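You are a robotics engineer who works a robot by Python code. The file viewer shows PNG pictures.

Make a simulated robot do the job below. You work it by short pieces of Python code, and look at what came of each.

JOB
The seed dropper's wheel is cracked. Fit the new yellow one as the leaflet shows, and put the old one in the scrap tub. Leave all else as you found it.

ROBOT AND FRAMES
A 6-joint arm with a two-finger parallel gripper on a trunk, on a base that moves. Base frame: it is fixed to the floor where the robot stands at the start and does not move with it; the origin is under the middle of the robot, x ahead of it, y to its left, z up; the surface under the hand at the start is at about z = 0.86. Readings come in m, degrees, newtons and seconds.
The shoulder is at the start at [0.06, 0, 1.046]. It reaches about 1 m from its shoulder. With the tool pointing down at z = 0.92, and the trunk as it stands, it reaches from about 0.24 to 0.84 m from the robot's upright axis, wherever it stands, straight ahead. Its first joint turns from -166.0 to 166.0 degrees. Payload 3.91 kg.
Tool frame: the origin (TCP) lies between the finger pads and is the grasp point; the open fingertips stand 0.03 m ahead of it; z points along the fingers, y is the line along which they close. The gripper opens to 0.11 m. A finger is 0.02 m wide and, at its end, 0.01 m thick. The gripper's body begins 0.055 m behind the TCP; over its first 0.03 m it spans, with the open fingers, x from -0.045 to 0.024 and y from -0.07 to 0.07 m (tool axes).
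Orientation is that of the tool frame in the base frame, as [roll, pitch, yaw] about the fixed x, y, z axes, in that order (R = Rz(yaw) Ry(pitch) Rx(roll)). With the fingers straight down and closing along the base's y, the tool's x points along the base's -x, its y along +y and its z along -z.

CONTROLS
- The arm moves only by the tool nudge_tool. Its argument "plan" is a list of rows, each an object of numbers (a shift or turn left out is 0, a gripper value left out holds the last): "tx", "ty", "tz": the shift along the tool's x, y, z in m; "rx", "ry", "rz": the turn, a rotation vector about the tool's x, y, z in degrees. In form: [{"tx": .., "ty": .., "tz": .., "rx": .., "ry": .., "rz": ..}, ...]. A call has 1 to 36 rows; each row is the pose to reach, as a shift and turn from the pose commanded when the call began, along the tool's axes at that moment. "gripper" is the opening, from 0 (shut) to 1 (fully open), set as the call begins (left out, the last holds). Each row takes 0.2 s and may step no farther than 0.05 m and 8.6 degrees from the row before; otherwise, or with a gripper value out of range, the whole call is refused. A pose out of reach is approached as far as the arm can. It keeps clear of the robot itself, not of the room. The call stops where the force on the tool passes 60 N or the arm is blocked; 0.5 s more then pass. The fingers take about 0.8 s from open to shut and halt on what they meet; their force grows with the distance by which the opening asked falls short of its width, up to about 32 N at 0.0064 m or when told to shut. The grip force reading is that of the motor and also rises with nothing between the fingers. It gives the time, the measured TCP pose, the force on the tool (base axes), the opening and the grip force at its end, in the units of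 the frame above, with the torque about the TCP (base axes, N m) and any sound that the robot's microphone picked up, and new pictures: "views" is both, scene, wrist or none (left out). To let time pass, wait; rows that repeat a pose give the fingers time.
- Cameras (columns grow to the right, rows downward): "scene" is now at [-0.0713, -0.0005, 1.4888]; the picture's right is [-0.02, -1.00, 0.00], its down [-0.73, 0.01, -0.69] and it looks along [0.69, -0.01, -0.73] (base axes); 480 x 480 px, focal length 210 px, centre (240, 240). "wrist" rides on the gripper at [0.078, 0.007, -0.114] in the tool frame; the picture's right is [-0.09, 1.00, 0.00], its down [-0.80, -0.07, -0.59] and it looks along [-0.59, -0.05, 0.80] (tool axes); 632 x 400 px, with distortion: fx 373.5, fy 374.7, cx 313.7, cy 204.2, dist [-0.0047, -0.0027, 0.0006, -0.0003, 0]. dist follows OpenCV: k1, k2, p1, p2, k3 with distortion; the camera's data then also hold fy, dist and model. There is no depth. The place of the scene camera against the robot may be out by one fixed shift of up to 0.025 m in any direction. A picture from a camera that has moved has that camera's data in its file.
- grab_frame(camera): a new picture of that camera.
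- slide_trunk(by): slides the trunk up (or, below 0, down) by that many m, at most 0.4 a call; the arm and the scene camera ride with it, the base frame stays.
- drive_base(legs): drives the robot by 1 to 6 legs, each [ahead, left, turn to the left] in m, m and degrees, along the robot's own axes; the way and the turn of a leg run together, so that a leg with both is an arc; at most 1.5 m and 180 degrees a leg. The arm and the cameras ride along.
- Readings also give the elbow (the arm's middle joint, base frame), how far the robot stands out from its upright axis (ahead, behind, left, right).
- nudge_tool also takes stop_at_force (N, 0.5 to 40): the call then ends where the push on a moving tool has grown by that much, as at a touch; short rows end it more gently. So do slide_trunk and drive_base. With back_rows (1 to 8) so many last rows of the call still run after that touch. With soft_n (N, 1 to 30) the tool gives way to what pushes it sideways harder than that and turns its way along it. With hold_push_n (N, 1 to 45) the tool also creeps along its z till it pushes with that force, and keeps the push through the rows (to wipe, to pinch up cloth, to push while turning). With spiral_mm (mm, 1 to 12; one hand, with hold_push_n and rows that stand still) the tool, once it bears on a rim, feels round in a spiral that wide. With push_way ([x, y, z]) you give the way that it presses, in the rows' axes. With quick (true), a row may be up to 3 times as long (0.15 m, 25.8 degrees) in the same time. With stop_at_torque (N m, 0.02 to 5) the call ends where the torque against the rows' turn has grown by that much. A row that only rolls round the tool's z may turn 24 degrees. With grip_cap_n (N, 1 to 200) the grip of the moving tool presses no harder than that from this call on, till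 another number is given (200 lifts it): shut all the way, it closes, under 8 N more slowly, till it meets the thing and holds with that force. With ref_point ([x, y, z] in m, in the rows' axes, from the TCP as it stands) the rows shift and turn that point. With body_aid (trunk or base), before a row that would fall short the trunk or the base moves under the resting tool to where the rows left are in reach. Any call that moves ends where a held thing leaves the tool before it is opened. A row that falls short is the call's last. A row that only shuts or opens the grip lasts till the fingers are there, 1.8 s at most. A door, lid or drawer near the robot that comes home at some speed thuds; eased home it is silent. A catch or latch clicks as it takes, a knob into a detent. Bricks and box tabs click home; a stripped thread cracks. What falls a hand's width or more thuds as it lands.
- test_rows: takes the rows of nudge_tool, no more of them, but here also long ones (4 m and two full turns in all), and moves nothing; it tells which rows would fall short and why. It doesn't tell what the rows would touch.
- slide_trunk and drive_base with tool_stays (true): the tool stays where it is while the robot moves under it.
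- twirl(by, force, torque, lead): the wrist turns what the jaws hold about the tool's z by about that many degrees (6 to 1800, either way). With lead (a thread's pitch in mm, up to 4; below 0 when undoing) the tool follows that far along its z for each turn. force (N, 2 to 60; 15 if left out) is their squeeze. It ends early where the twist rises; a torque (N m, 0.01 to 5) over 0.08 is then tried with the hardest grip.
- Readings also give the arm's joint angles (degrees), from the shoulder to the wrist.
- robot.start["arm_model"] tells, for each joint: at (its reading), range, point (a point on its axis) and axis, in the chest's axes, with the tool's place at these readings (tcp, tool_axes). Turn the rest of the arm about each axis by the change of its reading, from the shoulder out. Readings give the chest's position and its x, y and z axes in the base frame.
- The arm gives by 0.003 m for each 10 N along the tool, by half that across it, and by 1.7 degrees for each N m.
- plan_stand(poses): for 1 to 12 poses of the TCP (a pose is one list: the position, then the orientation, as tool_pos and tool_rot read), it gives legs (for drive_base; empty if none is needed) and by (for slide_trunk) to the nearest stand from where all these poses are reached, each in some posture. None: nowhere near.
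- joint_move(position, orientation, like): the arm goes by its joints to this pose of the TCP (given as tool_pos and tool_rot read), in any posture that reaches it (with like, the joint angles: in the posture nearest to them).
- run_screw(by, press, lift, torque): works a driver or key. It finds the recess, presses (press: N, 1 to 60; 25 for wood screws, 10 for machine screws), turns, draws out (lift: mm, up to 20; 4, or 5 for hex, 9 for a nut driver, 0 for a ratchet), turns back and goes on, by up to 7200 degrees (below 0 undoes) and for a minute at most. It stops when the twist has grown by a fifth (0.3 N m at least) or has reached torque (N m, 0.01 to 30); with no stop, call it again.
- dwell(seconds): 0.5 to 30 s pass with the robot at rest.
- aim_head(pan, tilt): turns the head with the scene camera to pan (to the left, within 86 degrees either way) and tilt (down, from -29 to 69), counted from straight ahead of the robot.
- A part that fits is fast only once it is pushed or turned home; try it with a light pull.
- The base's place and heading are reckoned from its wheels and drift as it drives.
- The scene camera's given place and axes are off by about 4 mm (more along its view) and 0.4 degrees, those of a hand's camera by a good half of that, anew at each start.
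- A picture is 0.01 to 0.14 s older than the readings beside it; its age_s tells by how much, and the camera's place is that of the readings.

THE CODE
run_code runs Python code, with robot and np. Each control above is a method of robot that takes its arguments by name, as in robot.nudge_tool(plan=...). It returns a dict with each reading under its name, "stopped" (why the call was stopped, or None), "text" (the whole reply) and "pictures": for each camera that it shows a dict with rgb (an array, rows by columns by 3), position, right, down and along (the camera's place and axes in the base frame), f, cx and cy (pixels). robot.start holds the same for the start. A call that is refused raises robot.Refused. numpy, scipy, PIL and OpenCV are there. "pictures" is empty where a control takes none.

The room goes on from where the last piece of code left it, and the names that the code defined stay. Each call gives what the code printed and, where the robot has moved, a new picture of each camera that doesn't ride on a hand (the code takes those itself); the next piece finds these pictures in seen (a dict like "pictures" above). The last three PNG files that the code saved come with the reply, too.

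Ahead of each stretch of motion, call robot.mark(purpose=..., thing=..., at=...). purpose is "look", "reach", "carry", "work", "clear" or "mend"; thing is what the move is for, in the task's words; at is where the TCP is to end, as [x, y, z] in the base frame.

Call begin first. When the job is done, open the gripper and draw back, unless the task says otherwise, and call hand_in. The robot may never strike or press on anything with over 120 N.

Request:
begin()

```text
The code runs in /workdir/runs/start0.
t: 0.0
tool_pos: [0.3973, 0.2955, 1.1397]
tool_rot: [-179.8, 0.0, -180.0]
ft_force: [-0.7, 0.1, 0.1]
ft_torque: [0.02, -0.01, -0.02]
width: 0.1099
grasp_force: 0.1
joint angles: [-49.6, 20.0, 0.0, 81.4, 0.0, 78.6, 49.6]
elbow: [0.1248, 0.0751, 1.467]
trunk travel left (down, up): [-0.461, 0.079]
robot x, y, heading: [-0.0001, 0.0015, -0.1]
stands out: [0.448, 0.28, 0.39, 0.28]
chest position: [-0.0002, 0.0011, 1.0453]
chest axes: [[1.0, 0.0, -0.0004], [0.0, 1.0, -0.0009], [0.0004, 0.0009, 1.0]]
head pan, tilt: [-1.1, 46.5]
at 0 s; pictures: scene
```

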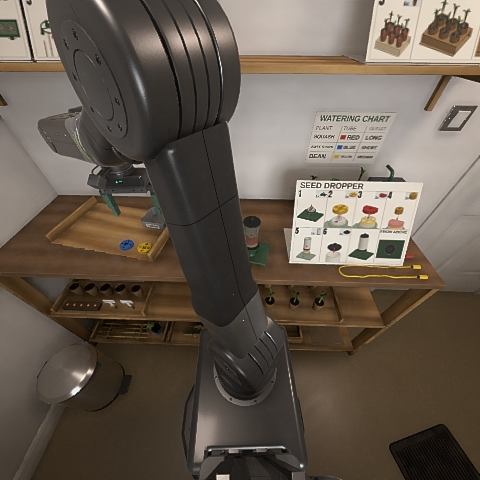

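```python
from PIL import Image
import cv2, json
print(robot.start.keys())
print(robot.start['arm_model'])
s=robot.grab_frame(camera='scene'); w=robot.grab_frame(camera='wrist')
print(s['text']); print(w['text'])
def sv(p,name,box=None,k=1):
    im=Image.fromarray(np.asarray(p['rgb']).astype('uint8'))
    if box: im=im.crop(box)
    if k!=1: im=im.resize((int(im.width*k),int(im.height*k)),Image.LANCZOS)
    im.save(name)
S0=s['pictures']['scene'];W0=w['pictures']['wrist']
sv(S0,'a.png',(280,165,440,285),7)
sv(S0,'b.png',(30,165,290,290),4)
sv(W0,'c.png',None,2)
print({k:v for k,v in W0.items() if k!='rgb'})
```

```text
dict_keys(['stopped', 'text', 't', 'tool_pos', 'tool_rot', 'ft_force', 'ft_torque', 'width', 'grasp_force', 'joint angles', 'elbow', 'trunk travel left (down, up)', 'robot x, y, heading', 'stands out', 'chest position', 'chest axes', 'head pan, tilt', 'pictures', 'arm_model'])
{'at': [-49.6, 20.0, 0.0, 81.37, 0.0, 78.63, 49.6], 'range': [[-164.0, 164.0], [-84.0, 118.0], [0.0, 0.0], [2.0, 152.0], [-164.0, 164.0], [-115.0, 115.0], [-172.0, 172.0]], 'point': [[0.0597, -0.0008, -0.1799], [0.0596, -0.001, 0.0001], [0.0881, 0.0325, 0.1214], [0.1243, 0.0749, 0.4214], [0.1911, 0.1534, 0.3498], [0.3962, 0.2941, 0.3017], [0.3963, 0.2941, 0.2317]], 'axis': [[0.0004, 0.0009, -1.0], [-0.7616, 0.6481, 0.0003], [0.0, 0.0, 0.0], [-0.7616, 0.6481, 0.0003], [0.6354, 0.7468, -0.1963], [-0.7616, 0.6481, 0.0003], [0.0004, 0.0009, -1.0]], 'slides': [False, False, False, False, False, False, False], 'tcp': [0.3963, 0.2942, 0.0967], 'tool_axes': [[-1.0, -0.0001, -0.0004], [-0.0001, 1.0, 0.0009], [0.0004, 0.0009, -1.0]]}
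taken
taken
{'position': array([0.3196, 0.3046, 1.256 ]), 'right': array([ 0.0872,  0.9962, -0.0028]), 'down': array([ 0.8013, -0.0685,  0.5944]), 'along': array([ 0.5919, -0.0541, -0.8042]), 'f': 373.5, 'cx': 313.7, 'cy': 204.2, 'fy': 374.7, 'dist': array([-0.0047, -0.0027,  0.0006, -0.0003,  0.    ]), 'model': 'radial', 'age_s': 0.024}
at 0 s; pictures: a.png, b.png, c.png
```

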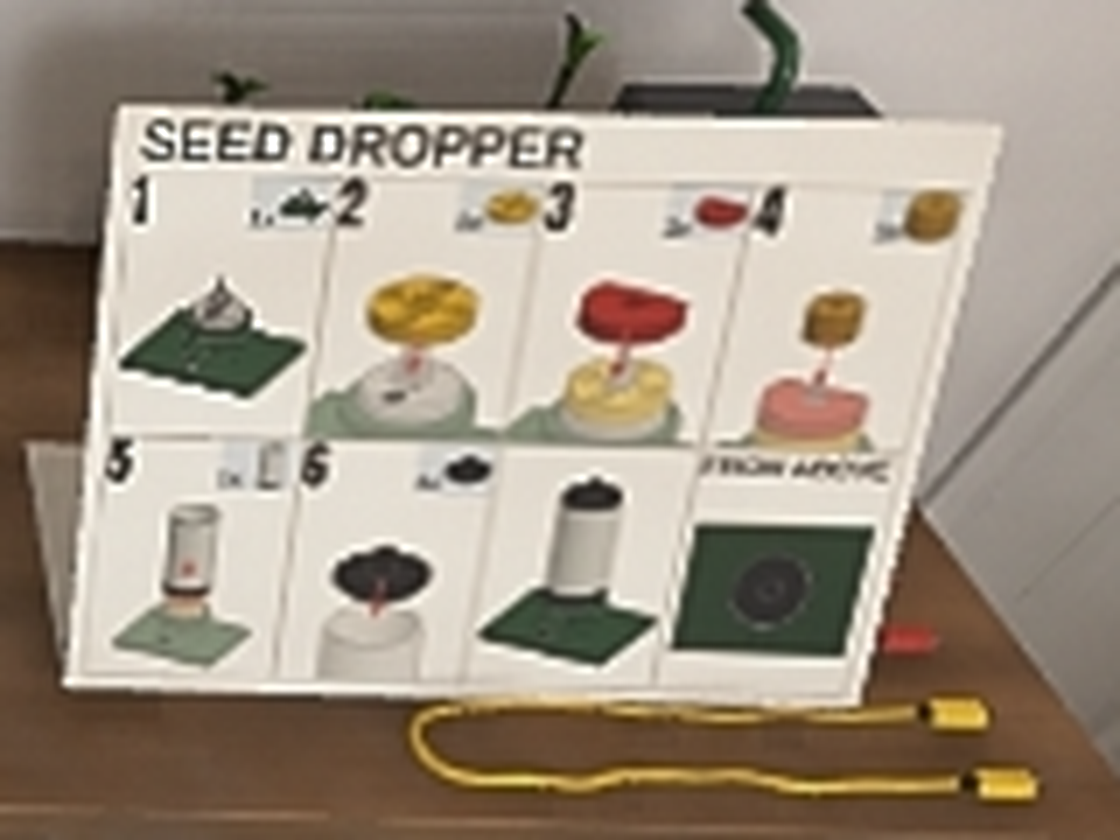

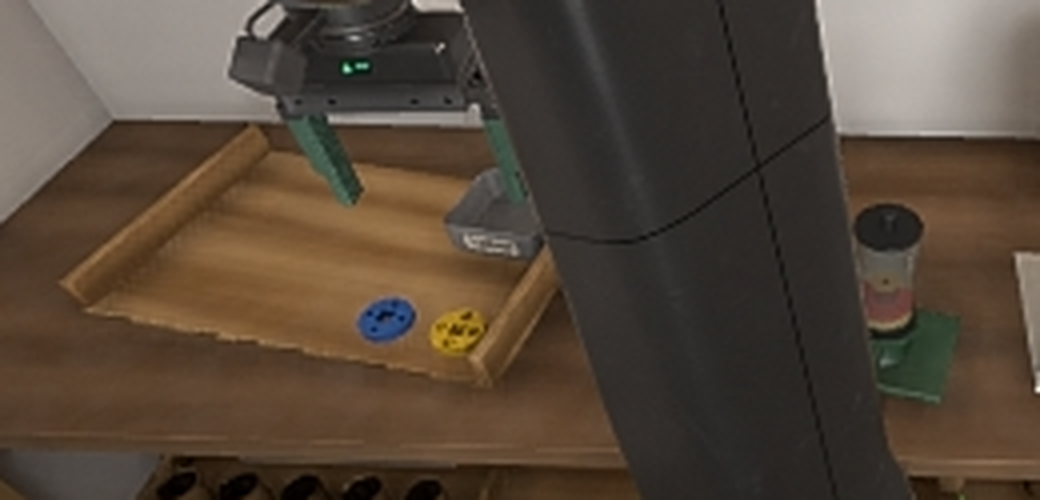

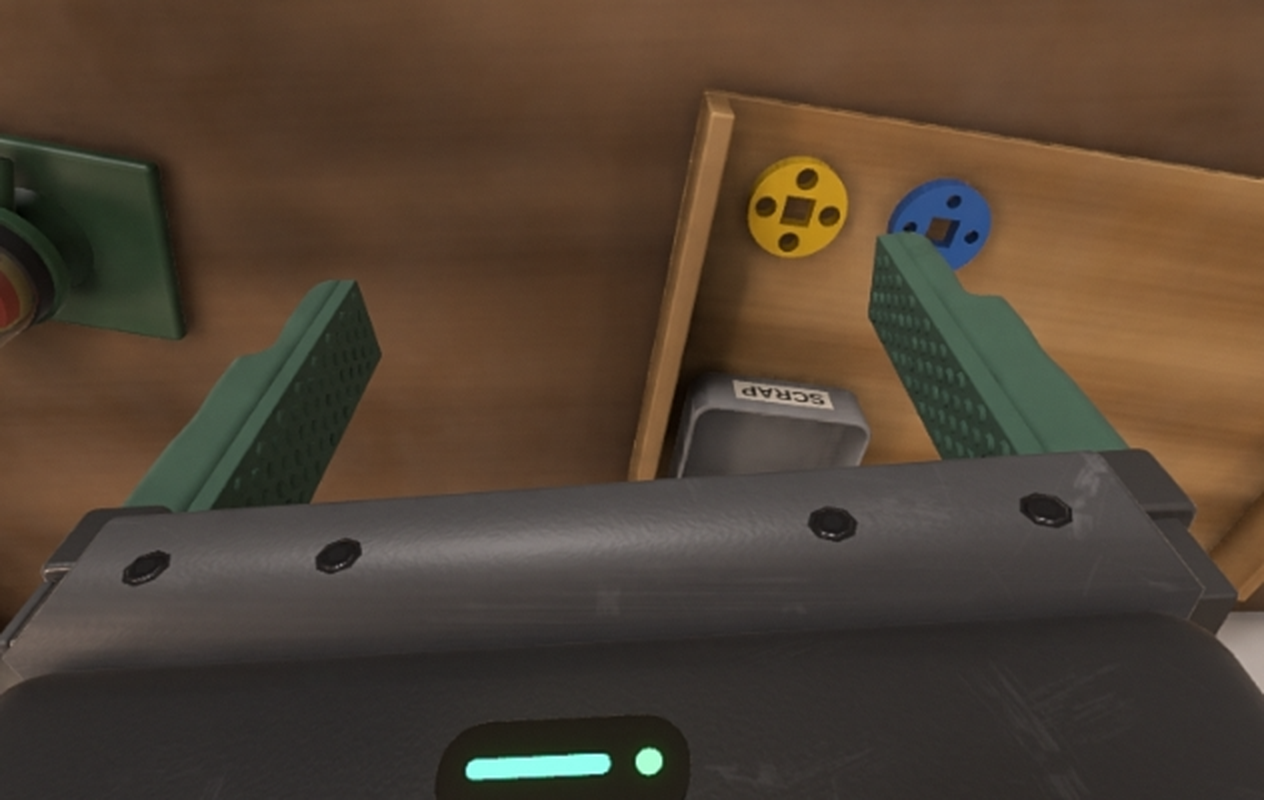

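```python
from scipy.spatial.transform import Rotation as Rot
def ray(p,u,v):
    if 'dist' in p:
        K=np.array([[p['f'],0,p['cx']],[0,p['fy'],p['cy']],[0,0,1.]])
        x,y=cv2.undistortPoints(np.array([[[u,v]]],float),K,np.array(p['dist'],float))[0,0]
    else:
        x=(u-p['cx'])/p['f'];y=(v-p['cy'])/p['f']
    d=np.array(p['right'])*x+np.array(p['down'])*y+np.array(p['along'])
    return np.array(p['position']),d/np.linalg.norm(d)
def onz(p,u,v,z):
    o,d=ray(p,u,v); return o+d*(z-o[2])/d[2]
def proj(p,P):
    P=np.atleast_2d(P)-np.array(p['position'])
    c=np.stack([P@np.array(p['right']),P@np.array(p['down']),P@np.array(p['along'])],1)
    if 'dist' in p:
        K=np.array([[p['f'],0,p['cx']],[0,p['fy'],p['cy']],[0,0,1.]])
        return cv2.projectPoints(c,np.zeros(3),np.zeros(3),K,np.array(p['dist'],float))[0][:,0]
    return np.stack([p['cx']+p['f']*c[:,0]/c[:,2],p['cy']+p['f']*c[:,1]/c[:,2]],1)
def tri(obs):
    A=np.zeros((3,3));b=np.zeros(3)
    for p,u,v in obs:
        o,d=ray(p,u,v);M=np.eye(3)-np.outer(d,d);A+=M;b+=M@o
    X=np.linalg.solve(A,b)
    return X,[np.round(proj(p,X)[0]-[u,v],1) for p,u,v in obs]
def avg(cam,n=6):
    ps=[robot.grab_frame(camera=cam)['pictures'][cam] for i in range(n)]
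    p=dict(ps[-1]); p['rgb']=np.mean([q['rgb'].astype(float) for q in ps],0).round().astype('uint8'); return p
np.set_printoptions(precision=4,suppress=True)
S0=avg('scene');W0=avg('wrist')
print({k:v for k,v in S0.items() if k!='rgb'})
print('yellow',tri([(S0,30+457/4,165+331/4),(W0,398.5,105)]))
print('blue',tri([(S0,30+386/4,165+318/4),(W0,470.5,116)]))
for n,(u,v) in dict(plate_nr=(30+940/4,165+400/4),plate_fr=(30+960/4,165+315/4),leaf_bl=(289,263),leaf_br=(403,265),tabl=(5,276),tabr=(445,288),back=(58,195)).items(): print(n,onz(S0,u,v,.86))
for n,(u,v) in dict(plate_nl=(79,82),plate_fl=(93,169),yel=(398.5,105)).items(): print(n,onz(W0,u,v,.865))
sv(S0,'a.png',(280,165,440,285),8)
sv(S0,'b.png',(220,200,300,280),10)
sv(W0,'c.png',(330,30,530,250),5)
```

```text
{'position': array([-0.0713, -0.0005,  1.4888]), 'right': array([-0.0188, -0.9998,  0.0009]), 'down': array([-0.7257,  0.013 , -0.6879]), 'along': array([ 0.6878, -0.0136, -0.7258]), 'f': 209.8, 'cx': 240.0, 'cy': 240.0, 'age_s': 0.037}
yellow (array([0.4919, 0.3799, 0.8513]), [array([-1.5,  0.9]), array([-4.5,  4. ])])
blue (array([0.5123, 0.4609, 0.8507]), [array([-2.1,  0.7]), array([-6.7,  4. ])])
plate_nr [ 0.3951 -0.1026  0.86  ]
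plate_fr [ 0.5014 -0.1337  0.86  ]
leaf_bl [ 0.4027 -0.1934  0.86  ]
leaf_br [ 0.3858 -0.6151  0.86  ]
tabl [0.3636 0.8245 0.86  ]
tabr [ 0.2875 -0.7043  0.86  ]
back [0.8624 0.9236 0.86  ]
plate_nl [0.4273 0.046  0.865 ]
plate_fl [0.5312 0.0144 0.865 ]
yel [0.4818 0.382  0.865 ]
at 0 s; pictures: a.png, b.png, c.png
```

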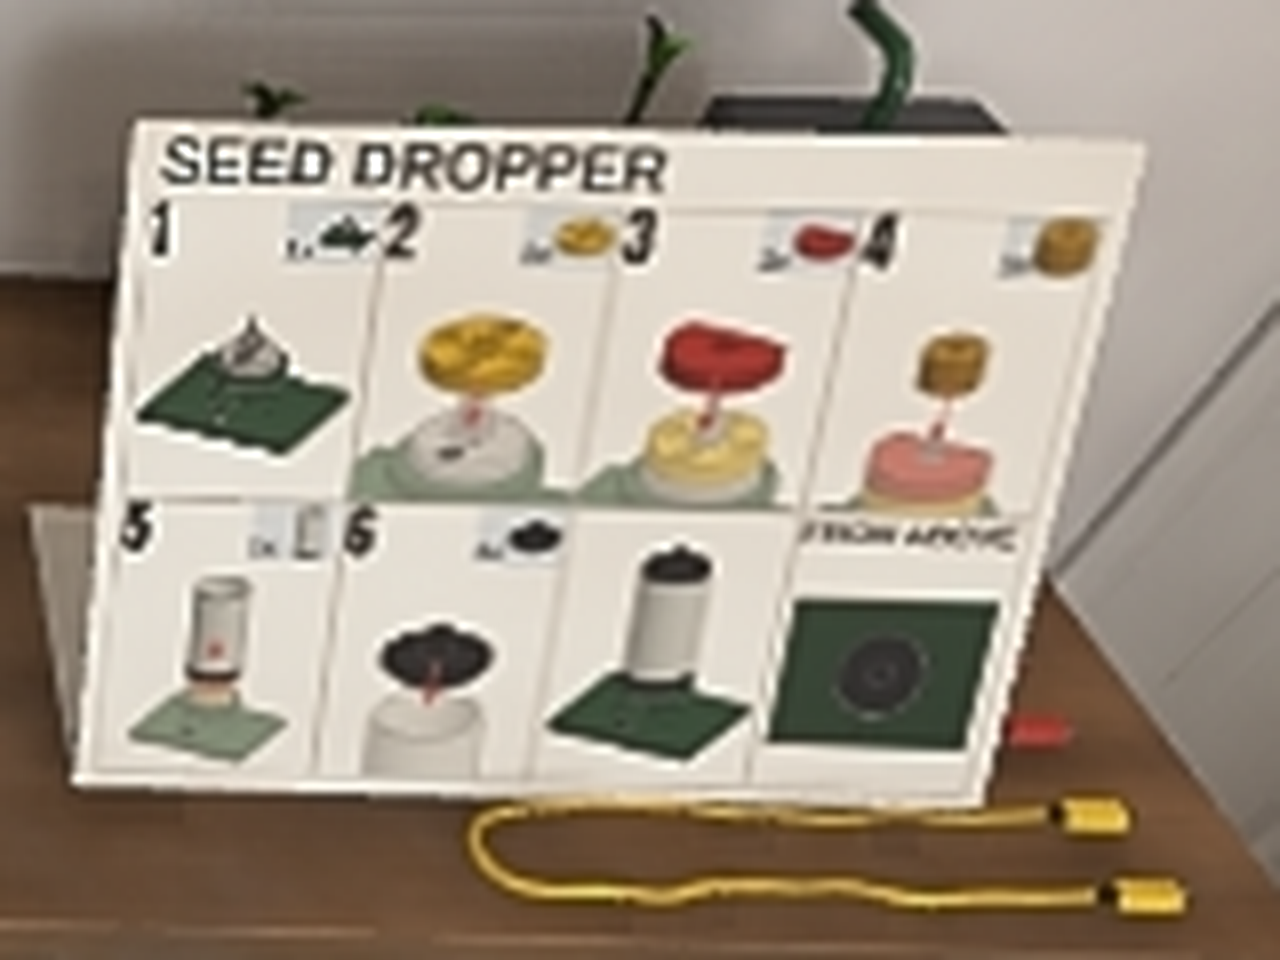

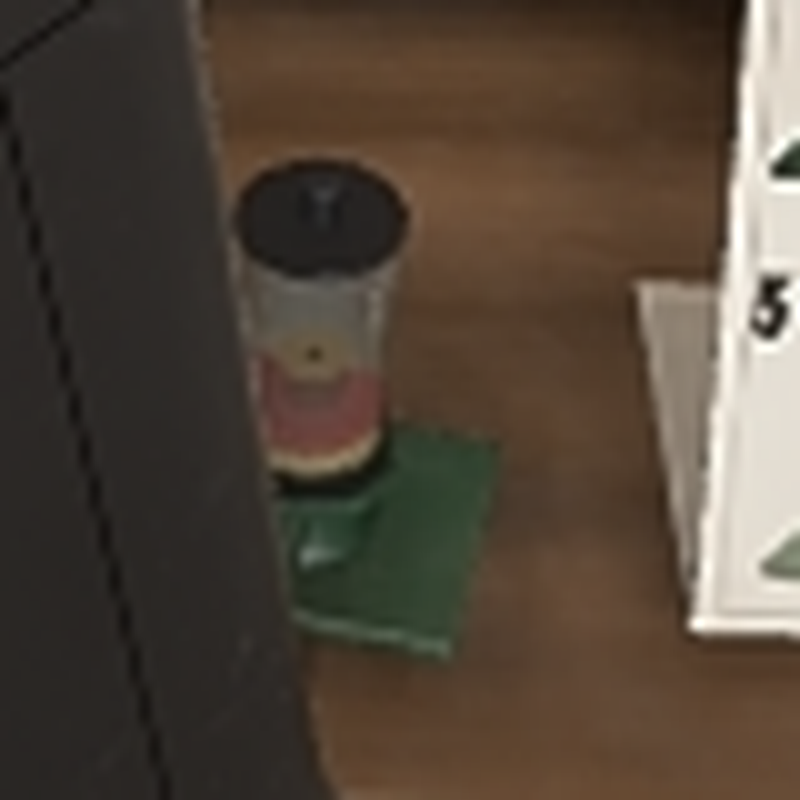

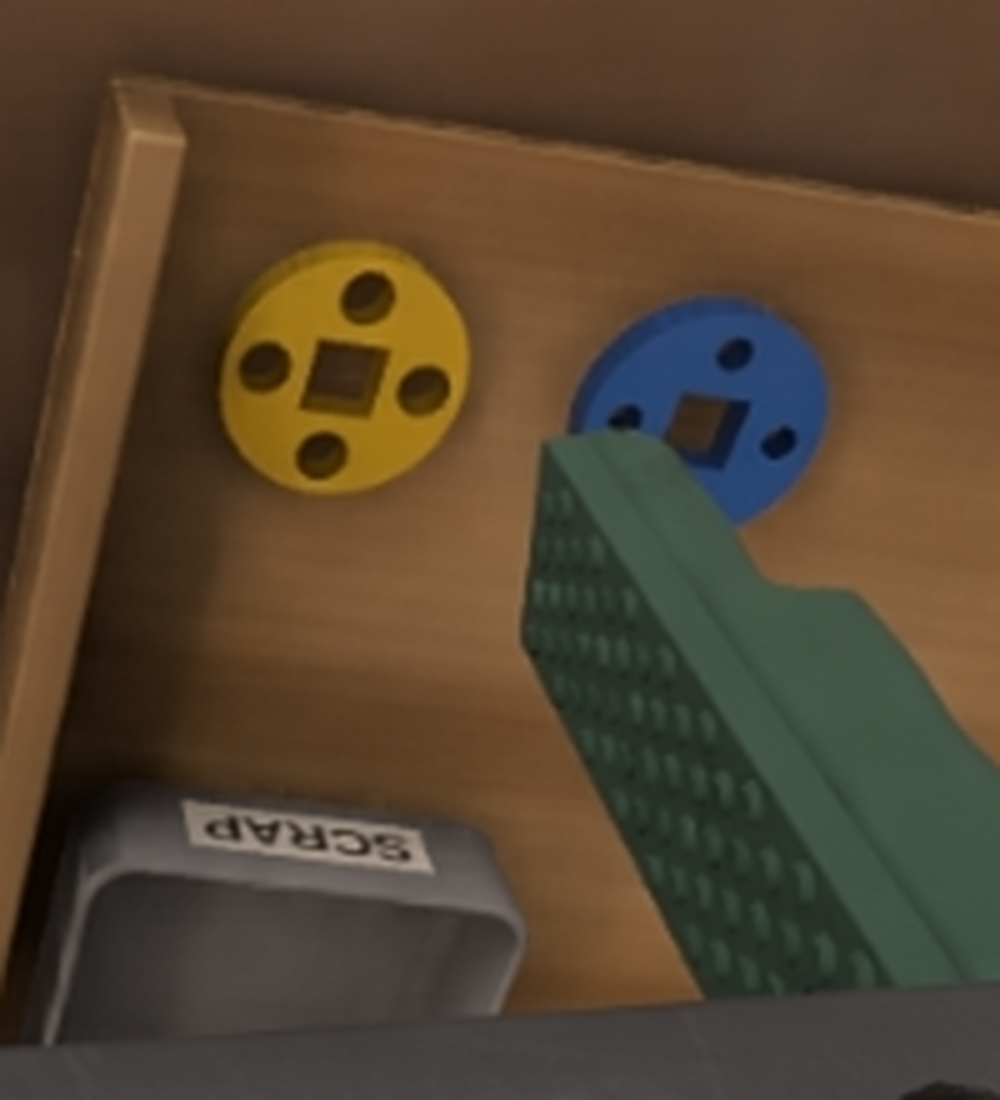

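```python
from scipy.spatial.transform import Slerp
R0=np.diag([-1.,1,-1])
def RR(yaw=0,tilt=0,side=0):
    return Rot.from_euler('z',yaw,degrees=True).as_matrix()@Rot.from_euler('y',-tilt,degrees=True).as_matrix()@Rot.from_euler('x',side,degrees=True).as_matrix()@R0
def Rm(r): return Rot.from_euler('xyz',r['tool_rot'],degrees=True).as_matrix()
class St: pass
st=St(); st.p=np.array(robot.start['tool_pos'],float); st.R=Rm(robot.start); st.last=robot.start
def camR(p): return np.stack([p['right'],p['down'],p['along']],1)
print('cam in tool',st.R.T@(W0['position']-st.p), st.R.T@camR(W0))
CP=np.array([0.078,0.007,-0.114]); CR=st.R.T@camR(W0)
def path(wps,step=0.04,ang=7.5):
    out=[];p,R=st.p,st.R
    for w_ in wps:
        q=np.array(w_[0],float);Q=R if w_[1] is None else w_[1]
        s_=w_[2] if len(w_)>2 else step
        a=np.degrees(Rot.from_matrix(R.T@Q).magnitude())
        n=max(1,int(np.ceil(np.linalg.norm(q-p)/s_-1e-6)),int(np.ceil(a/ang)))
        sl=Slerp([0,1],Rot.from_matrix([R,Q]))
        for i in range(1,n+1): out.append((p+(q-p)*i/n,sl(i/n).as_matrix()))
        p,R=q,Q
    return out
def rows(ps):
    o=[]
    for p,R in ps:
        t=st.R.T@(p-st.p);r=Rot.from_matrix(st.R.T@R).as_rotvec(degrees=True)
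        o.append(dict(tx=float(t[0]),ty=float(t[1]),tz=float(t[2]),rx=float(r[0]),ry=float(r[1]),rz=float(r[2])))
    return o
def go(wps,g=None,step=0.04,ang=7.5,full=False,**kw):
    ps=path(wps,step,ang); pl=rows(ps)
    if g is not None: kw['gripper']=float(min(1,g/0.11))
    r=robot.nudge_tool(plan=pl,**kw); st.last=r
    if r['stopped'] or any(k in kw for k in('hold_push_n','soft_n')):
        st.p=np.array(r['tool_pos'],float); st.R=Rm(r); full=True
    else: st.p,st.R=ps[-1]
    if full: print(r['text'])
    else:
        print({k:r[k] for k in r if k in('t','tool_pos','tool_rot','ft_force','ft_torque','width','grasp_force') or k not in robot.start},'cmd',st.p)
    return r
def fakecam(p,R):
    c=dict(W0);M=R@CR;c.update(position=np.array(p)+R@CP,right=M[:,0],down=M[:,1],along=M[:,2]);return c
bl=np.array([0.41,-0.193,.86]);br=np.array([0.395,-0.615,.86]);tl=np.array([0.56,-0.2036,1.116])
ims=[]
for p,y,t in [((0.33,-0.10,1.17),-50,32),((0.32,-0.15,1.17),-45,34)]:
    c=fakecam(p,RR(y,t));im=W0['rgb'].copy()
    for a in np.linspace(0,1,5): cv2.polylines(im,[proj(c,[bl+a*(br-bl),tl+a*(br-bl)]).astype(np.int32)],0,(255,255,255),1)
    for a in (0,.44,.88): cv2.polylines(im,[proj(c,[bl+a*(tl-bl),br+a*(tl-bl)]).astype(np.int32)],0,(255,255,255),1)
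    cv2.polylines(im,[proj(c,[[.47,-.045,.86],[.47,-.045,1.01]]).astype(np.int32)],0,(255,0,0),3)
    ims.append(im); print(robot.test_rows(plan=rows(path([(p,RR(y,t))])))['text'])
Image.fromarray(np.vstack(ims)).save('a.png')
```

```text
cam in tool [ 0.0777  0.0087 -0.1163] [[-0.0872 -0.8013 -0.5919]
 [ 0.9962 -0.0706 -0.0513]
 [-0.0007 -0.5942  0.8044]]
would fall short: row 9, 10, 11 (row 9: the arm would meet the robot's body; short by 0.009 m and 1.0 degrees; the last pose is in reach with the trunk moved by -0.3 m; with body_aid the robot looks for a place from which the rows are in reach)
would fall short: row 9, 10, 11, 12 (row 9: the arm would meet the robot's body; short by 0.032 m and 4.0 degrees; the last pose is in reach with the trunk moved by -0.35 m; with body_aid the robot looks for a place from which the rows are in reach)
at 0 s; pictures: scene, a.png
```

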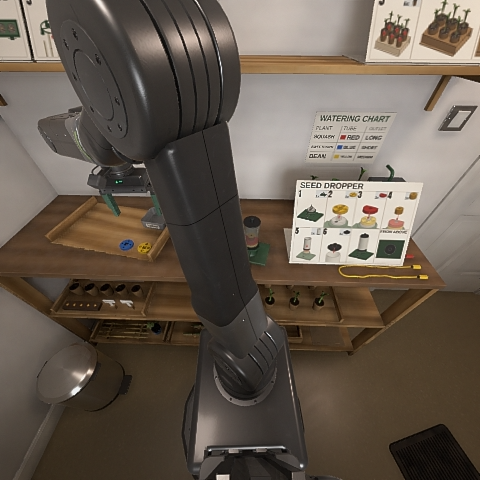

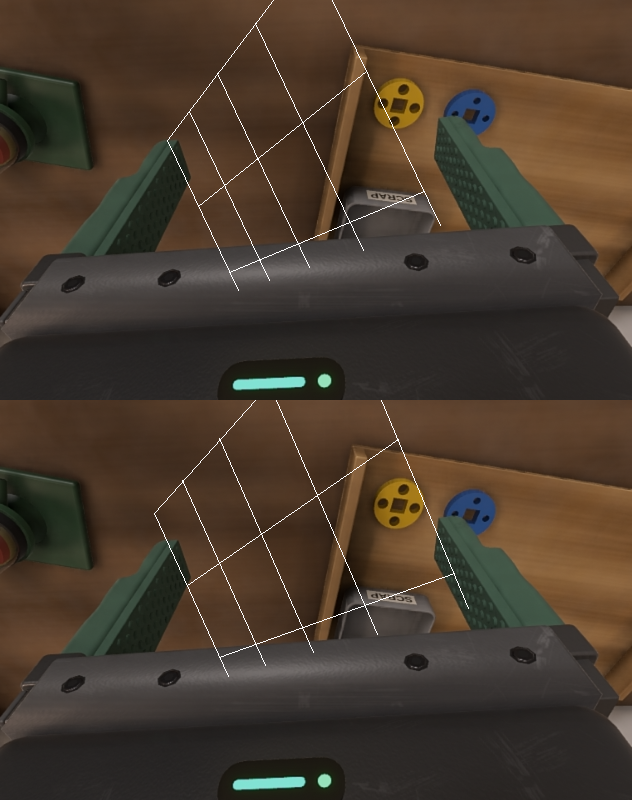

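```python
mask=np.zeros((400,632),np.uint8)
cv2.fillPoly(mask,[np.array([(0,0),(632,0),(632,225),(560,222),(500,145),(460,112),(433,115),(433,160),(475,225),(160,248),(193,178),(178,138),(155,138),(115,178),(60,250),(0,255)],np.int32)],1)
nrm=np.cross(br-bl,tl-bl);nrm/=np.linalg.norm(nrm)
pts=[bl+a*(br-bl)+b*(tl-bl) for a,b in [(.125,.62),(.375,.5),(.375,.72),(.625,.5),(.625,.72),(.875,.5),(.875,.72),(.125,.1),(.125,.3),(.375,.1),(.375,.25)]]
def vis(c,P):
    uv=proj(c,P).round().astype(int)
    return np.array([0<=u<632 and 0<=v<400 and mask[v,u]>0 for u,v in uv])
c_=[]
for x in (.33,.36,.39,.42):
  for y in (-.05,-.1,-.15,-.2):
    for z in (1.1,1.15,1.2):
      for yw in (-20,-35,-50,-65):
        for t in (10,17,24,31):
            c=fakecam((x,y,z),RR(yw,t))
            if vis(c,pts).all():
                d=c['position']-pts[3];q=abs(d@nrm)/(d@d)
                c_.append((q,x,y,z,yw,t))
c_.sort(reverse=True);print(len(c_))
n=0
for q,x,y,z,yw,t in c_[:90]:
    tx=robot.test_rows(plan=rows(path([((x,y,z),RR(yw,t))])))['text']
    if 'fall short:' not in tx: print(round(q,2),x,y,z,yw,t,tx[:60]);n+=1
    if n>25:break
```

```text
7
0.85 0.36 -0.05 1.2 -50 31 every row is in reach
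0.77 0.36 -0.05 1.2 -65 31 every row is in reach
0.72 0.39 -0.05 1.2 -65 31 every row is in reach
0.66 0.42 -0.05 1.2 -65 31 every row is in reach
at 0 s; pictures: scene
```

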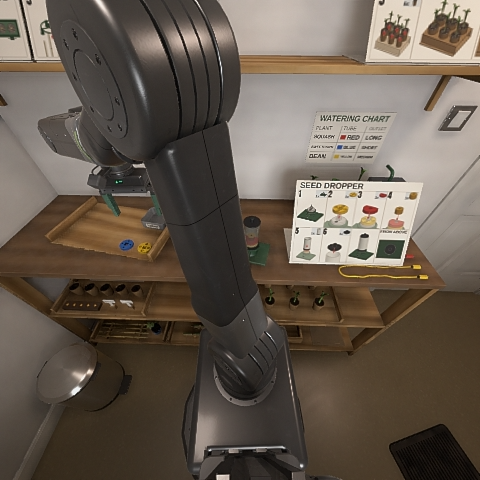

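```python
pts=[bl+a*(br-bl)+b*(tl-bl) for a,b in [(.125,.62),(.375,.5),(.375,.70),(.625,.5),(.625,.70),(.875,.5),(.875,.70),(.125,.14),(.125,.3),(.375,.1),(.375,.25)]]
c_=[]
for x in (.33,.35,.37,.39):
  for y in (-.08,-.12,-.16,-.2):
    for z in (1.17,1.2,1.23):
      for yw in (-25,-35,-45,-55):
        for t in (18,21,24,27,30,33):
            c=fakecam((x,y,z),RR(yw,t))
            if vis(c,pts).all():
                d=c['position']-pts[3];q=abs(d@nrm)/(d@d)
                c_.append((q,x,y,z,yw,t))
c_.sort(reverse=True);print(len(c_))
n=0
for q,x,y,z,yw,t in c_[:90]:
    tx=robot.test_rows(plan=rows(path([((x,y,z),RR(yw,t))])))['text']
    if 'fall short:' not in tx: print(round(q,2),x,y,z,yw,t,tx[:60]);n+=1
    if n>25:break
```

```text
38
1.39 0.33 -0.2 1.23 -35 18 every row is in reach
1.18 0.35 -0.16 1.23 -45 21 every row is in reach
1.01 0.35 -0.12 1.23 -55 24 every row is in reach
0.99 0.37 -0.12 1.2 -55 27 every row is in reach
0.98 0.37 -0.12 1.23 -55 24 every row is in reach
0.9 0.35 -0.08 1.17 -55 33 every row is in reach
0.88 0.37 -0.08 1.23 -55 27 every row is in reach
0.88 0.37 -0.08 1.2 -55 30 every row is in reach
0.87 0.37 -0.08 1.17 -55 33 every row is in reach
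0.85 0.39 -0.08 1.23 -55 27 every row is in reach
0.84 0.39 -0.08 1.2 -55 30 every row is in reach
0.83 0.39 -0.08 1.17 -55 33 every row is in reach
at 0 s; pictures: scene
```

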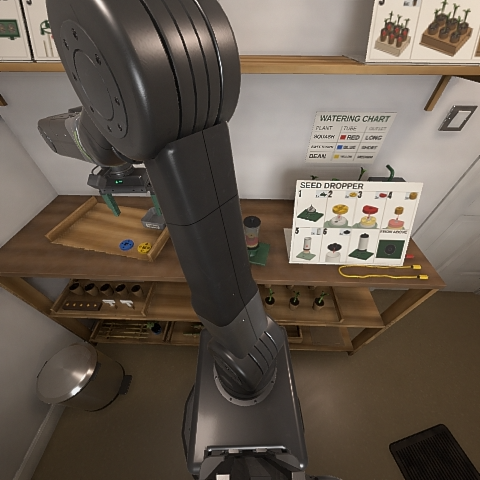

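```python
robot.mark(purpose='look',thing='leaflet',at=[0.35,-0.16,1.23])
r=go([((0.35,-0.16,1.23),RR(-45,21))],step=0.045,full=True)
W1=avg('wrist');S1=avg('scene')
sv(W1,'a.png',None,2)
print('cam in tool',Rm(r).T@(W1['position']-r['tool_pos']), st.R.T@(W1['position']-st.p))
src=proj(W1,[tl,tl+br-bl,br,bl]).astype(np.float32)
H=cv2.getPerspectiveTransform(src,np.float32([[60,60],[1320,60],[1320,950],[60,950]]))
Image.fromarray(cv2.warpPerspective(W1['rgb'],H,(1400,1020),flags=cv2.INTER_CUBIC)).save('b.png')
```

```text
t: 2.9
tool_pos: [0.35, -0.1608, 1.2299]
tool_rot: [179.9, 20.8, 135.2]
ft_force: [-0.8, 0.7, 0.4]
ft_torque: [0.03, -0.02, -0.02]
width: 0.1099
grasp_force: 0.1
joint angles: [10.7, -7.3, 0.0, 98.6, -12.0, 71.5, 36.2]
elbow: [-0.0417, 0.0205, 1.4668]
joints allow a turn about the tool's z of: [130.0, -200.0]
trunk travel left (down, up): [-0.461, 0.079]
robot x, y, heading: [-0.0001, 0.0015, -0.1]
stands out: [0.41, 0.28, 0.28, 0.28]
chest position: [-0.0005, -0.0003, 1.0467]
chest axes: [[1.0, 0.0, 0.0002], [0.0, 1.0, 0.0001], [-0.0002, -0.0001, 1.0]]
head pan, tilt: [-1.1, 46.5]
cam in tool [ 0.0778  0.0068 -0.1142] [ 0.0769  0.0057 -0.1141]
at 3 s; pictures: scene, a.png, b.png
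```

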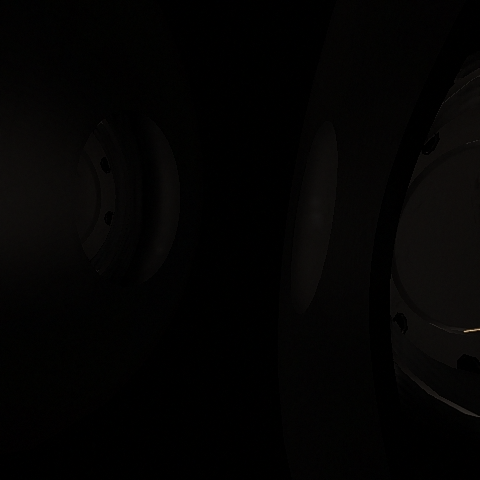

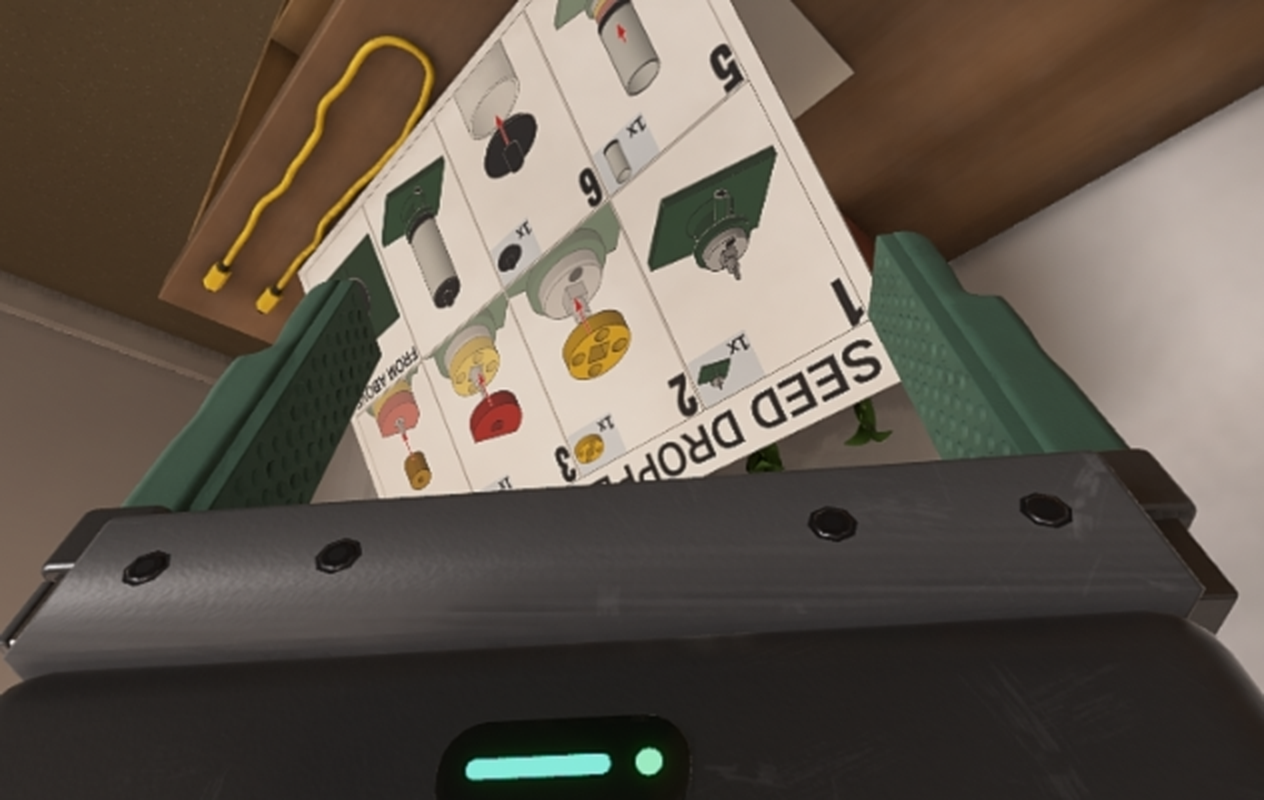

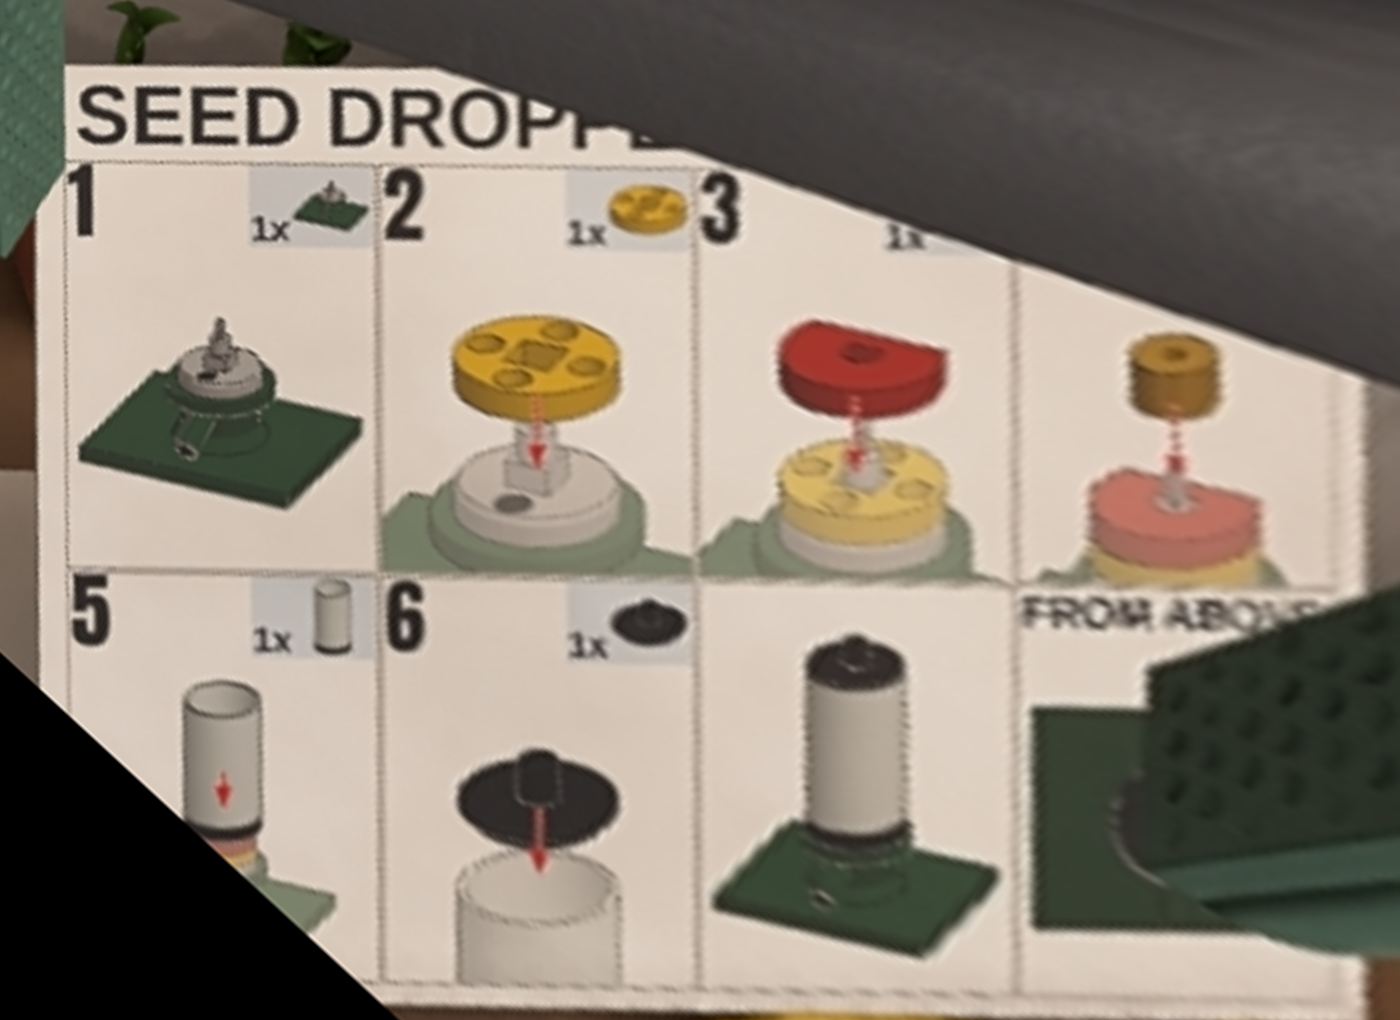

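```python
robot.mark(purpose='reach',thing='seed dropper lid',at=[0.42,-0.03,1.12])
r=go([((0.42,-0.03,1.12),RR(-17))],full=True)
W2=avg('wrist');S2=avg('scene')
sv(W2,'a.png',None,2)
print('cam in tool',Rm(r).T@(W2['position']-r['tool_pos']), st.R.T@(W2['position']-st.p))
```

```text
t: 4.4
tool_pos: [0.4184, -0.0293, 1.1207]
tool_rot: [179.9, -0.2, 162.8]
ft_force: [0.6, -0.2, 0.6]
ft_torque: [-0.02, -0.01, -0.03]
width: 0.1099
grasp_force: 0.0
joint angles: [-5.6, 9.7, 0.0, 97.0, 0.2, 73.5, 22.8]
elbow: [0.0808, 0.0008, 1.4775]
joints allow a turn about the tool's z of: [150.0, -190.0]
trunk travel left (down, up): [-0.461, 0.079]
robot x, y, heading: [-0.0001, 0.0015, -0.1]
stands out: [0.466, 0.28, 0.28, 0.28]
chest position: [-0.0001, -0.0002, 1.0467]
chest axes: [[1.0, 0.0, -0.0002], [0.0, 1.0, 0.0001], [0.0002, -0.0001, 1.0]]
head pan, tilt: [-1.1, 46.5]
cam in tool [ 0.0775  0.0078 -0.1151] [ 0.0788  0.0081 -0.1161]
at 4 s; pictures: scene, a.png
```

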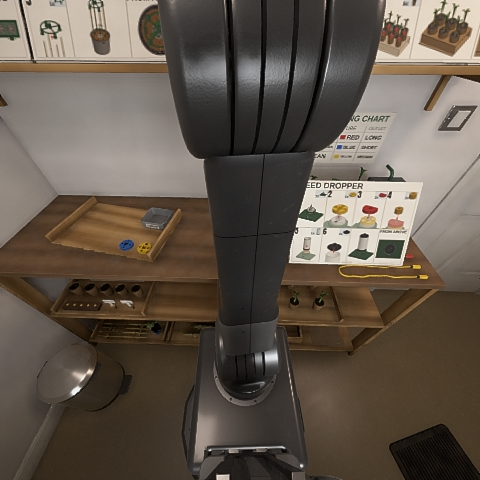

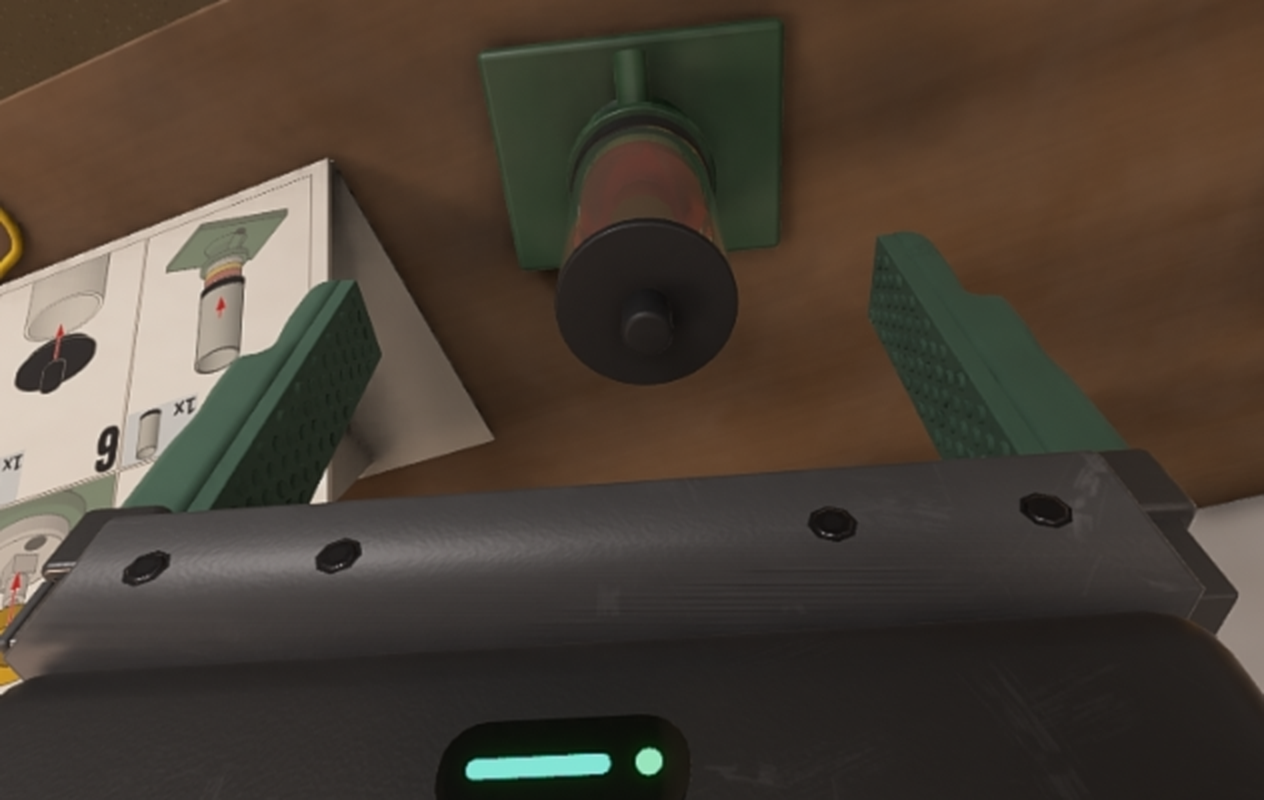

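```python
from PIL import ImageDraw
def zoom(p,name,box,k,gam=0.7,curves=(),pts=()):
    a=(255*(np.asarray(p['rgb'])/255.)**gam).astype('uint8')
    im=Image.fromarray(a).crop(box);im=im.resize((im.width*k,im.height*k),Image.BICUBIC);d=ImageDraw.Draw(im)
    f=lambda u,v:((u-box[0]+.5)*k,(v-box[1]+.5)*k)
    for u in range((box[0]//10+1)*10,box[2],10):
        x=f(u,0)[0];d.line([x,0,x,8],fill='white');d.text((x+2,8),str(u),fill='white')
    for v in range((box[1]//10+1)*10,box[3],10):
        y=f(0,v)[1];d.line([0,y,8,y],fill='white');d.text((10,y-5),str(v),fill='white')
    for c in curves:
        for u,v in proj(p,c):
            x,y=f(u,v);d.ellipse([x-1,y-1,x+1,y+1],fill='cyan')
    for u,v in pts:
        x,y=f(u,v);d.ellipse([x-1.5,y-1.5,x+1.5,y+1.5],fill='magenta')
    im.save(name)
def circ(c,r,n=60,a0=0,a1=360):
    a=np.radians(np.linspace(a0,a1,n,endpoint=False));return np.array(c)+r*np.stack([np.cos(a),np.sin(a),0*a],1)
def tcpcam(p):
    R=camR(p)@CR.T;return p['position']-R@CP,R
for p in (W0,W1,W2): t,R=tcpcam(p);print(t,Rot.from_matrix(R).as_euler('xyz',degrees=True))
zoom(W2,'a.png',(230,0,400,200),6,.6)
zoom(W0,'b.png',(0,50,120,190),7,.6)
```

```text
[0.3976 0.2972 1.142 ] [-179.8    0.  -180. ]
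[ 0.3499 -0.161   1.23  ] [179.8998  20.7366 135.204 ]
[ 0.4192 -0.0287  1.1218] [179.8744  -0.1751 162.7715]
at 4 s; pictures: a.png, b.png
```

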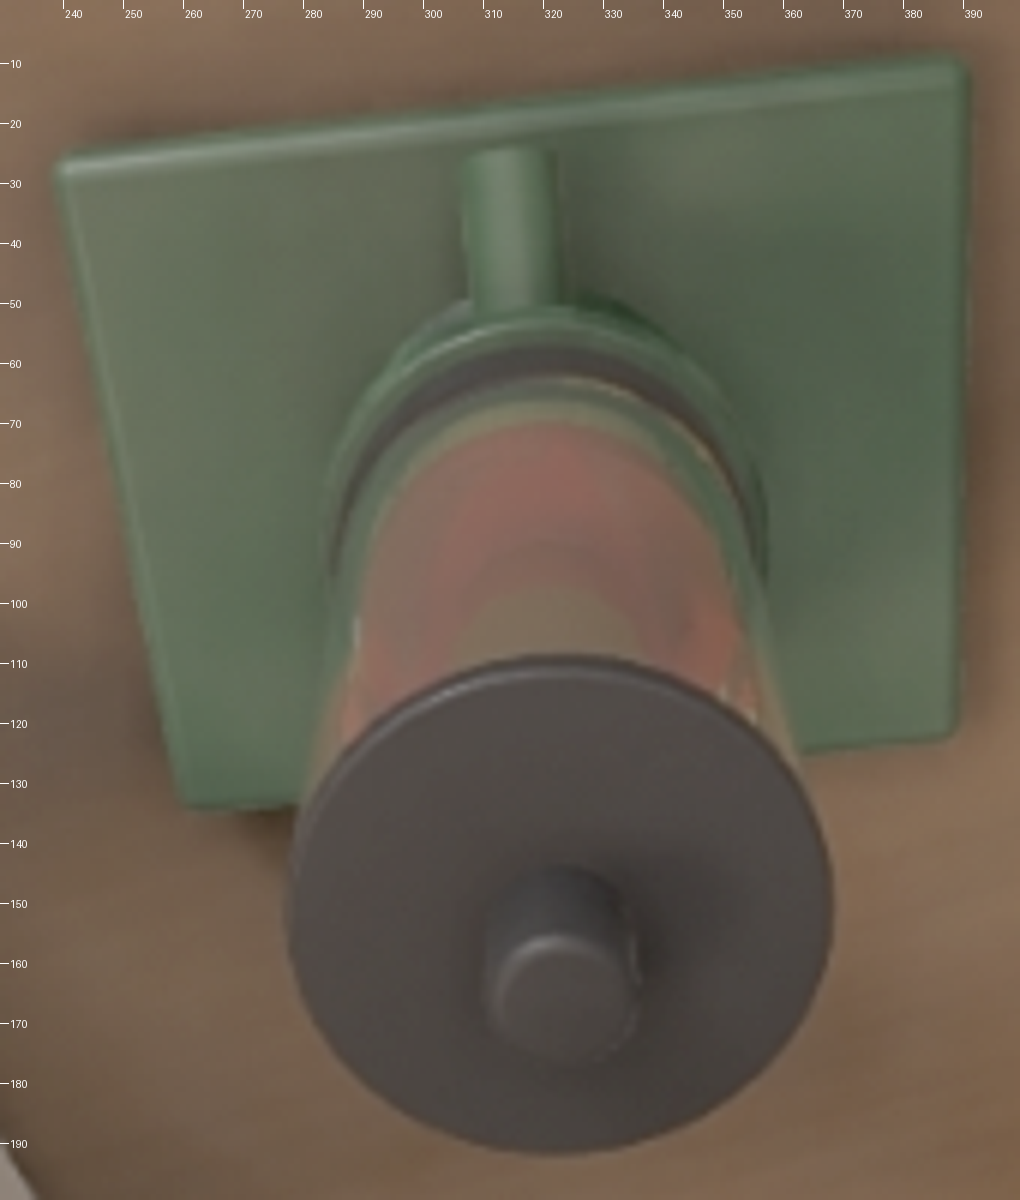

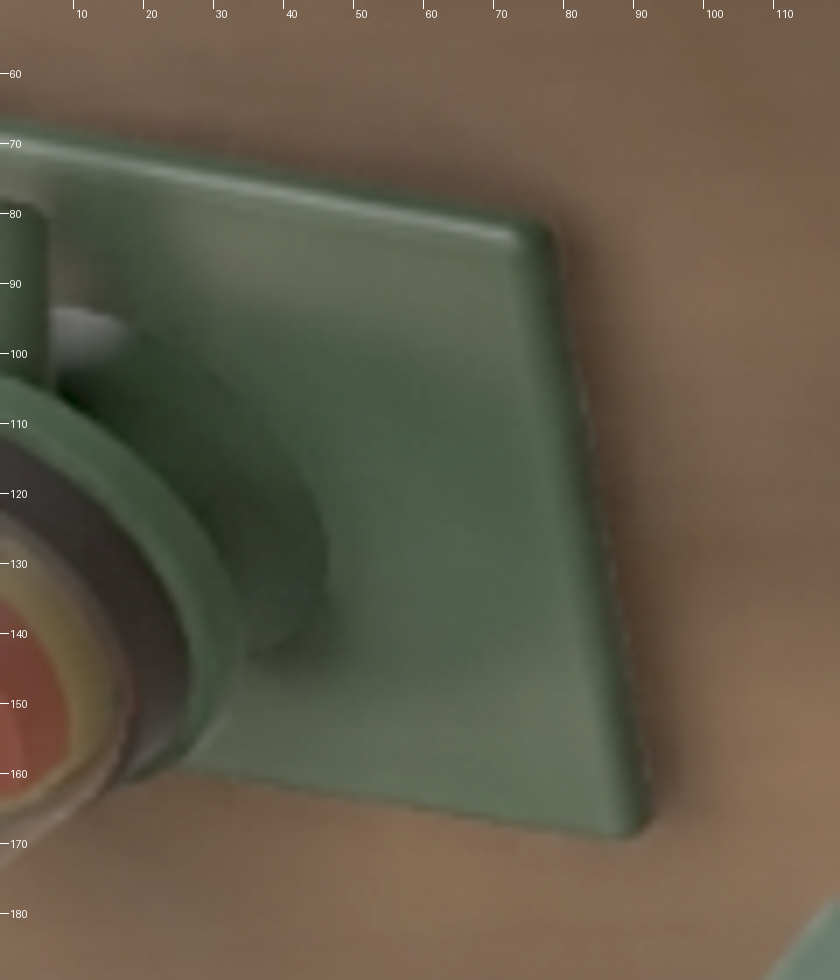

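```python
from scipy.optimize import least_squares
print(tri([(W0,75,83),(W2,390,11.5)]),tri([(W0,89.5,169.5),(W2,388.8,122.3)]))
for z in (.86,.868):
    c=np.array([onz(W2,u,v,z) for u,v in[(390,11.5),(388.8,122.3),(259.8,134.8),(239,27.5)]]);print(c,c.mean(0),np.linalg.norm(c-np.roll(c,1,0),axis=1),[np.degrees(np.arctan2(*(c[i]-c[i-1])[1::-1])) for i in range(4)])
def fitc(p,uv,z):
    P=np.array([onz(p,u,v,z)[:2] for u,v in uv]);A=np.c_[2*P,np.ones(len(P))];s=np.linalg.lstsq(A,(P**2).sum(1),rcond=None)[0]
    r=np.sqrt(s[2]+s[0]**2+s[1]**2);return s[:2],round(r,4),round(np.std(np.linalg.norm(P-s[:2],axis=1)),5)
def Z(pts,box,k): return [(box[0]+x/k-.5,box[1]+y/k-.5) for x,y in pts]
lid=Z([(560,668),(430,697),(320,800),(287,930),(330,1052),(430,1130),(560,1158),(700,1122),(800,1025),(834,900),(790,775),(690,693)],(230,0),6)
for z in (.99,1.0,1.01,1.02): print(z,fitc(W2,lid,z))
for z in (1.01,1.02,1.03,1.04): print(onz(W2,323.3,166,z))
ring=Z([(540,320),(440,345),(360,425),(325,540),(768,540),(740,430),(660,350)],(230,0),6)
ring0=Z([(0,395),(120,465),(200,570),(215,700),(165,765)],(0,50),7)
for z in (.89,.9,.91,.92): print(z,fitc(W2,ring,z),fitc(W0,ring0,z))
```

```text
(array([0.4273, 0.0426, 0.867 ]), [array([-0. , -0.1]), array([0. , 0.1])]) (array([0.5286, 0.0132, 0.8693]), [array([-0.1, -0.5]), array([0.2, 0.5])])
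[[ 0.4287  0.0434  0.86  ]
 [ 0.5325  0.0134  0.86  ]
 [ 0.4929 -0.1218  0.86  ]
 [ 0.3886 -0.0901  0.86  ]] [ 0.4607 -0.0388  0.86  ] [0.1393 0.1081 0.1409 0.1091] [np.float64(73.2754722334409), np.float64(-16.088002805787184), np.float64(-106.31441560983994), np.float64(163.0733869929781)]
[[ 0.4269  0.0425  0.868 ]
 [ 0.5286  0.0132  0.868 ]
 [ 0.4898 -0.1192  0.868 ]
 [ 0.3877 -0.0881  0.868 ]] [ 0.4583 -0.0379  0.868 ] [0.1364 0.1058 0.1379 0.1067] [np.float64(73.2754722334409), np.float64(-16.088002805787177), np.float64(-106.31441560983997), np.float64(163.0733869929781)]
0.99 (array([ 0.4746, -0.0433]), np.float64(0.0341), np.float64(0.00017))
1.0 (array([ 0.4694, -0.0415]), np.float64(0.0327), np.float64(0.00016))
1.01 (array([ 0.4642, -0.0398]), np.float64(0.0313), np.float64(0.00015))
1.02 (array([ 0.459, -0.038]), np.float64(0.0299), np.float64(0.00015))
[ 0.4728 -0.0427  1.01  ]
[ 0.4672 -0.0408  1.02  ]
[ 0.4616 -0.0389  1.03  ]
[ 0.4561 -0.037   1.04  ]
0.89 (array([ 0.4631, -0.0387]), np.float64(0.0347), np.float64(0.00015)) (array([ 0.4644, -0.0507]), np.float64(0.0347), np.float64(0.00055))
0.9 (array([ 0.4597, -0.0376]), np.float64(0.0337), np.float64(0.00015)) (array([ 0.4604, -0.041 ]), np.float64(0.0338), np.float64(0.00053))
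0.91 (array([ 0.4564, -0.0364]), np.float64(0.0327), np.float64(0.00014)) (array([ 0.4565, -0.0313]), np.float64(0.0328), np.float64(0.00052))
0.92 (array([ 0.453 , -0.0353]), np.float64(0.0317), np.float64(0.00014)) (array([ 0.4525, -0.0216]), np.float64(0.0319), np.float64(0.0005))
at 4 s; pictures: none, as the robot has not moved
```

```python
TC=dict(W2);TC.update(position=CP,right=CR[:,0],down=CR[:,1],along=CR[:,2])
fl=[np.array([[x,y,z] for x in(-.01,.01) for z in np.linspace(-.02,.03,11)]+[[x,y,.03] for x in np.linspace(-.01,.01,9)]) for y in(-.055,.055)]
zoom(TC,'a.png',(110,120,220,260),7,.7,fl);zoom(TC,'b.png',(415,100,525,240),7,.7,fl)
```

```text
at 4 s; pictures: a.png, b.png
```

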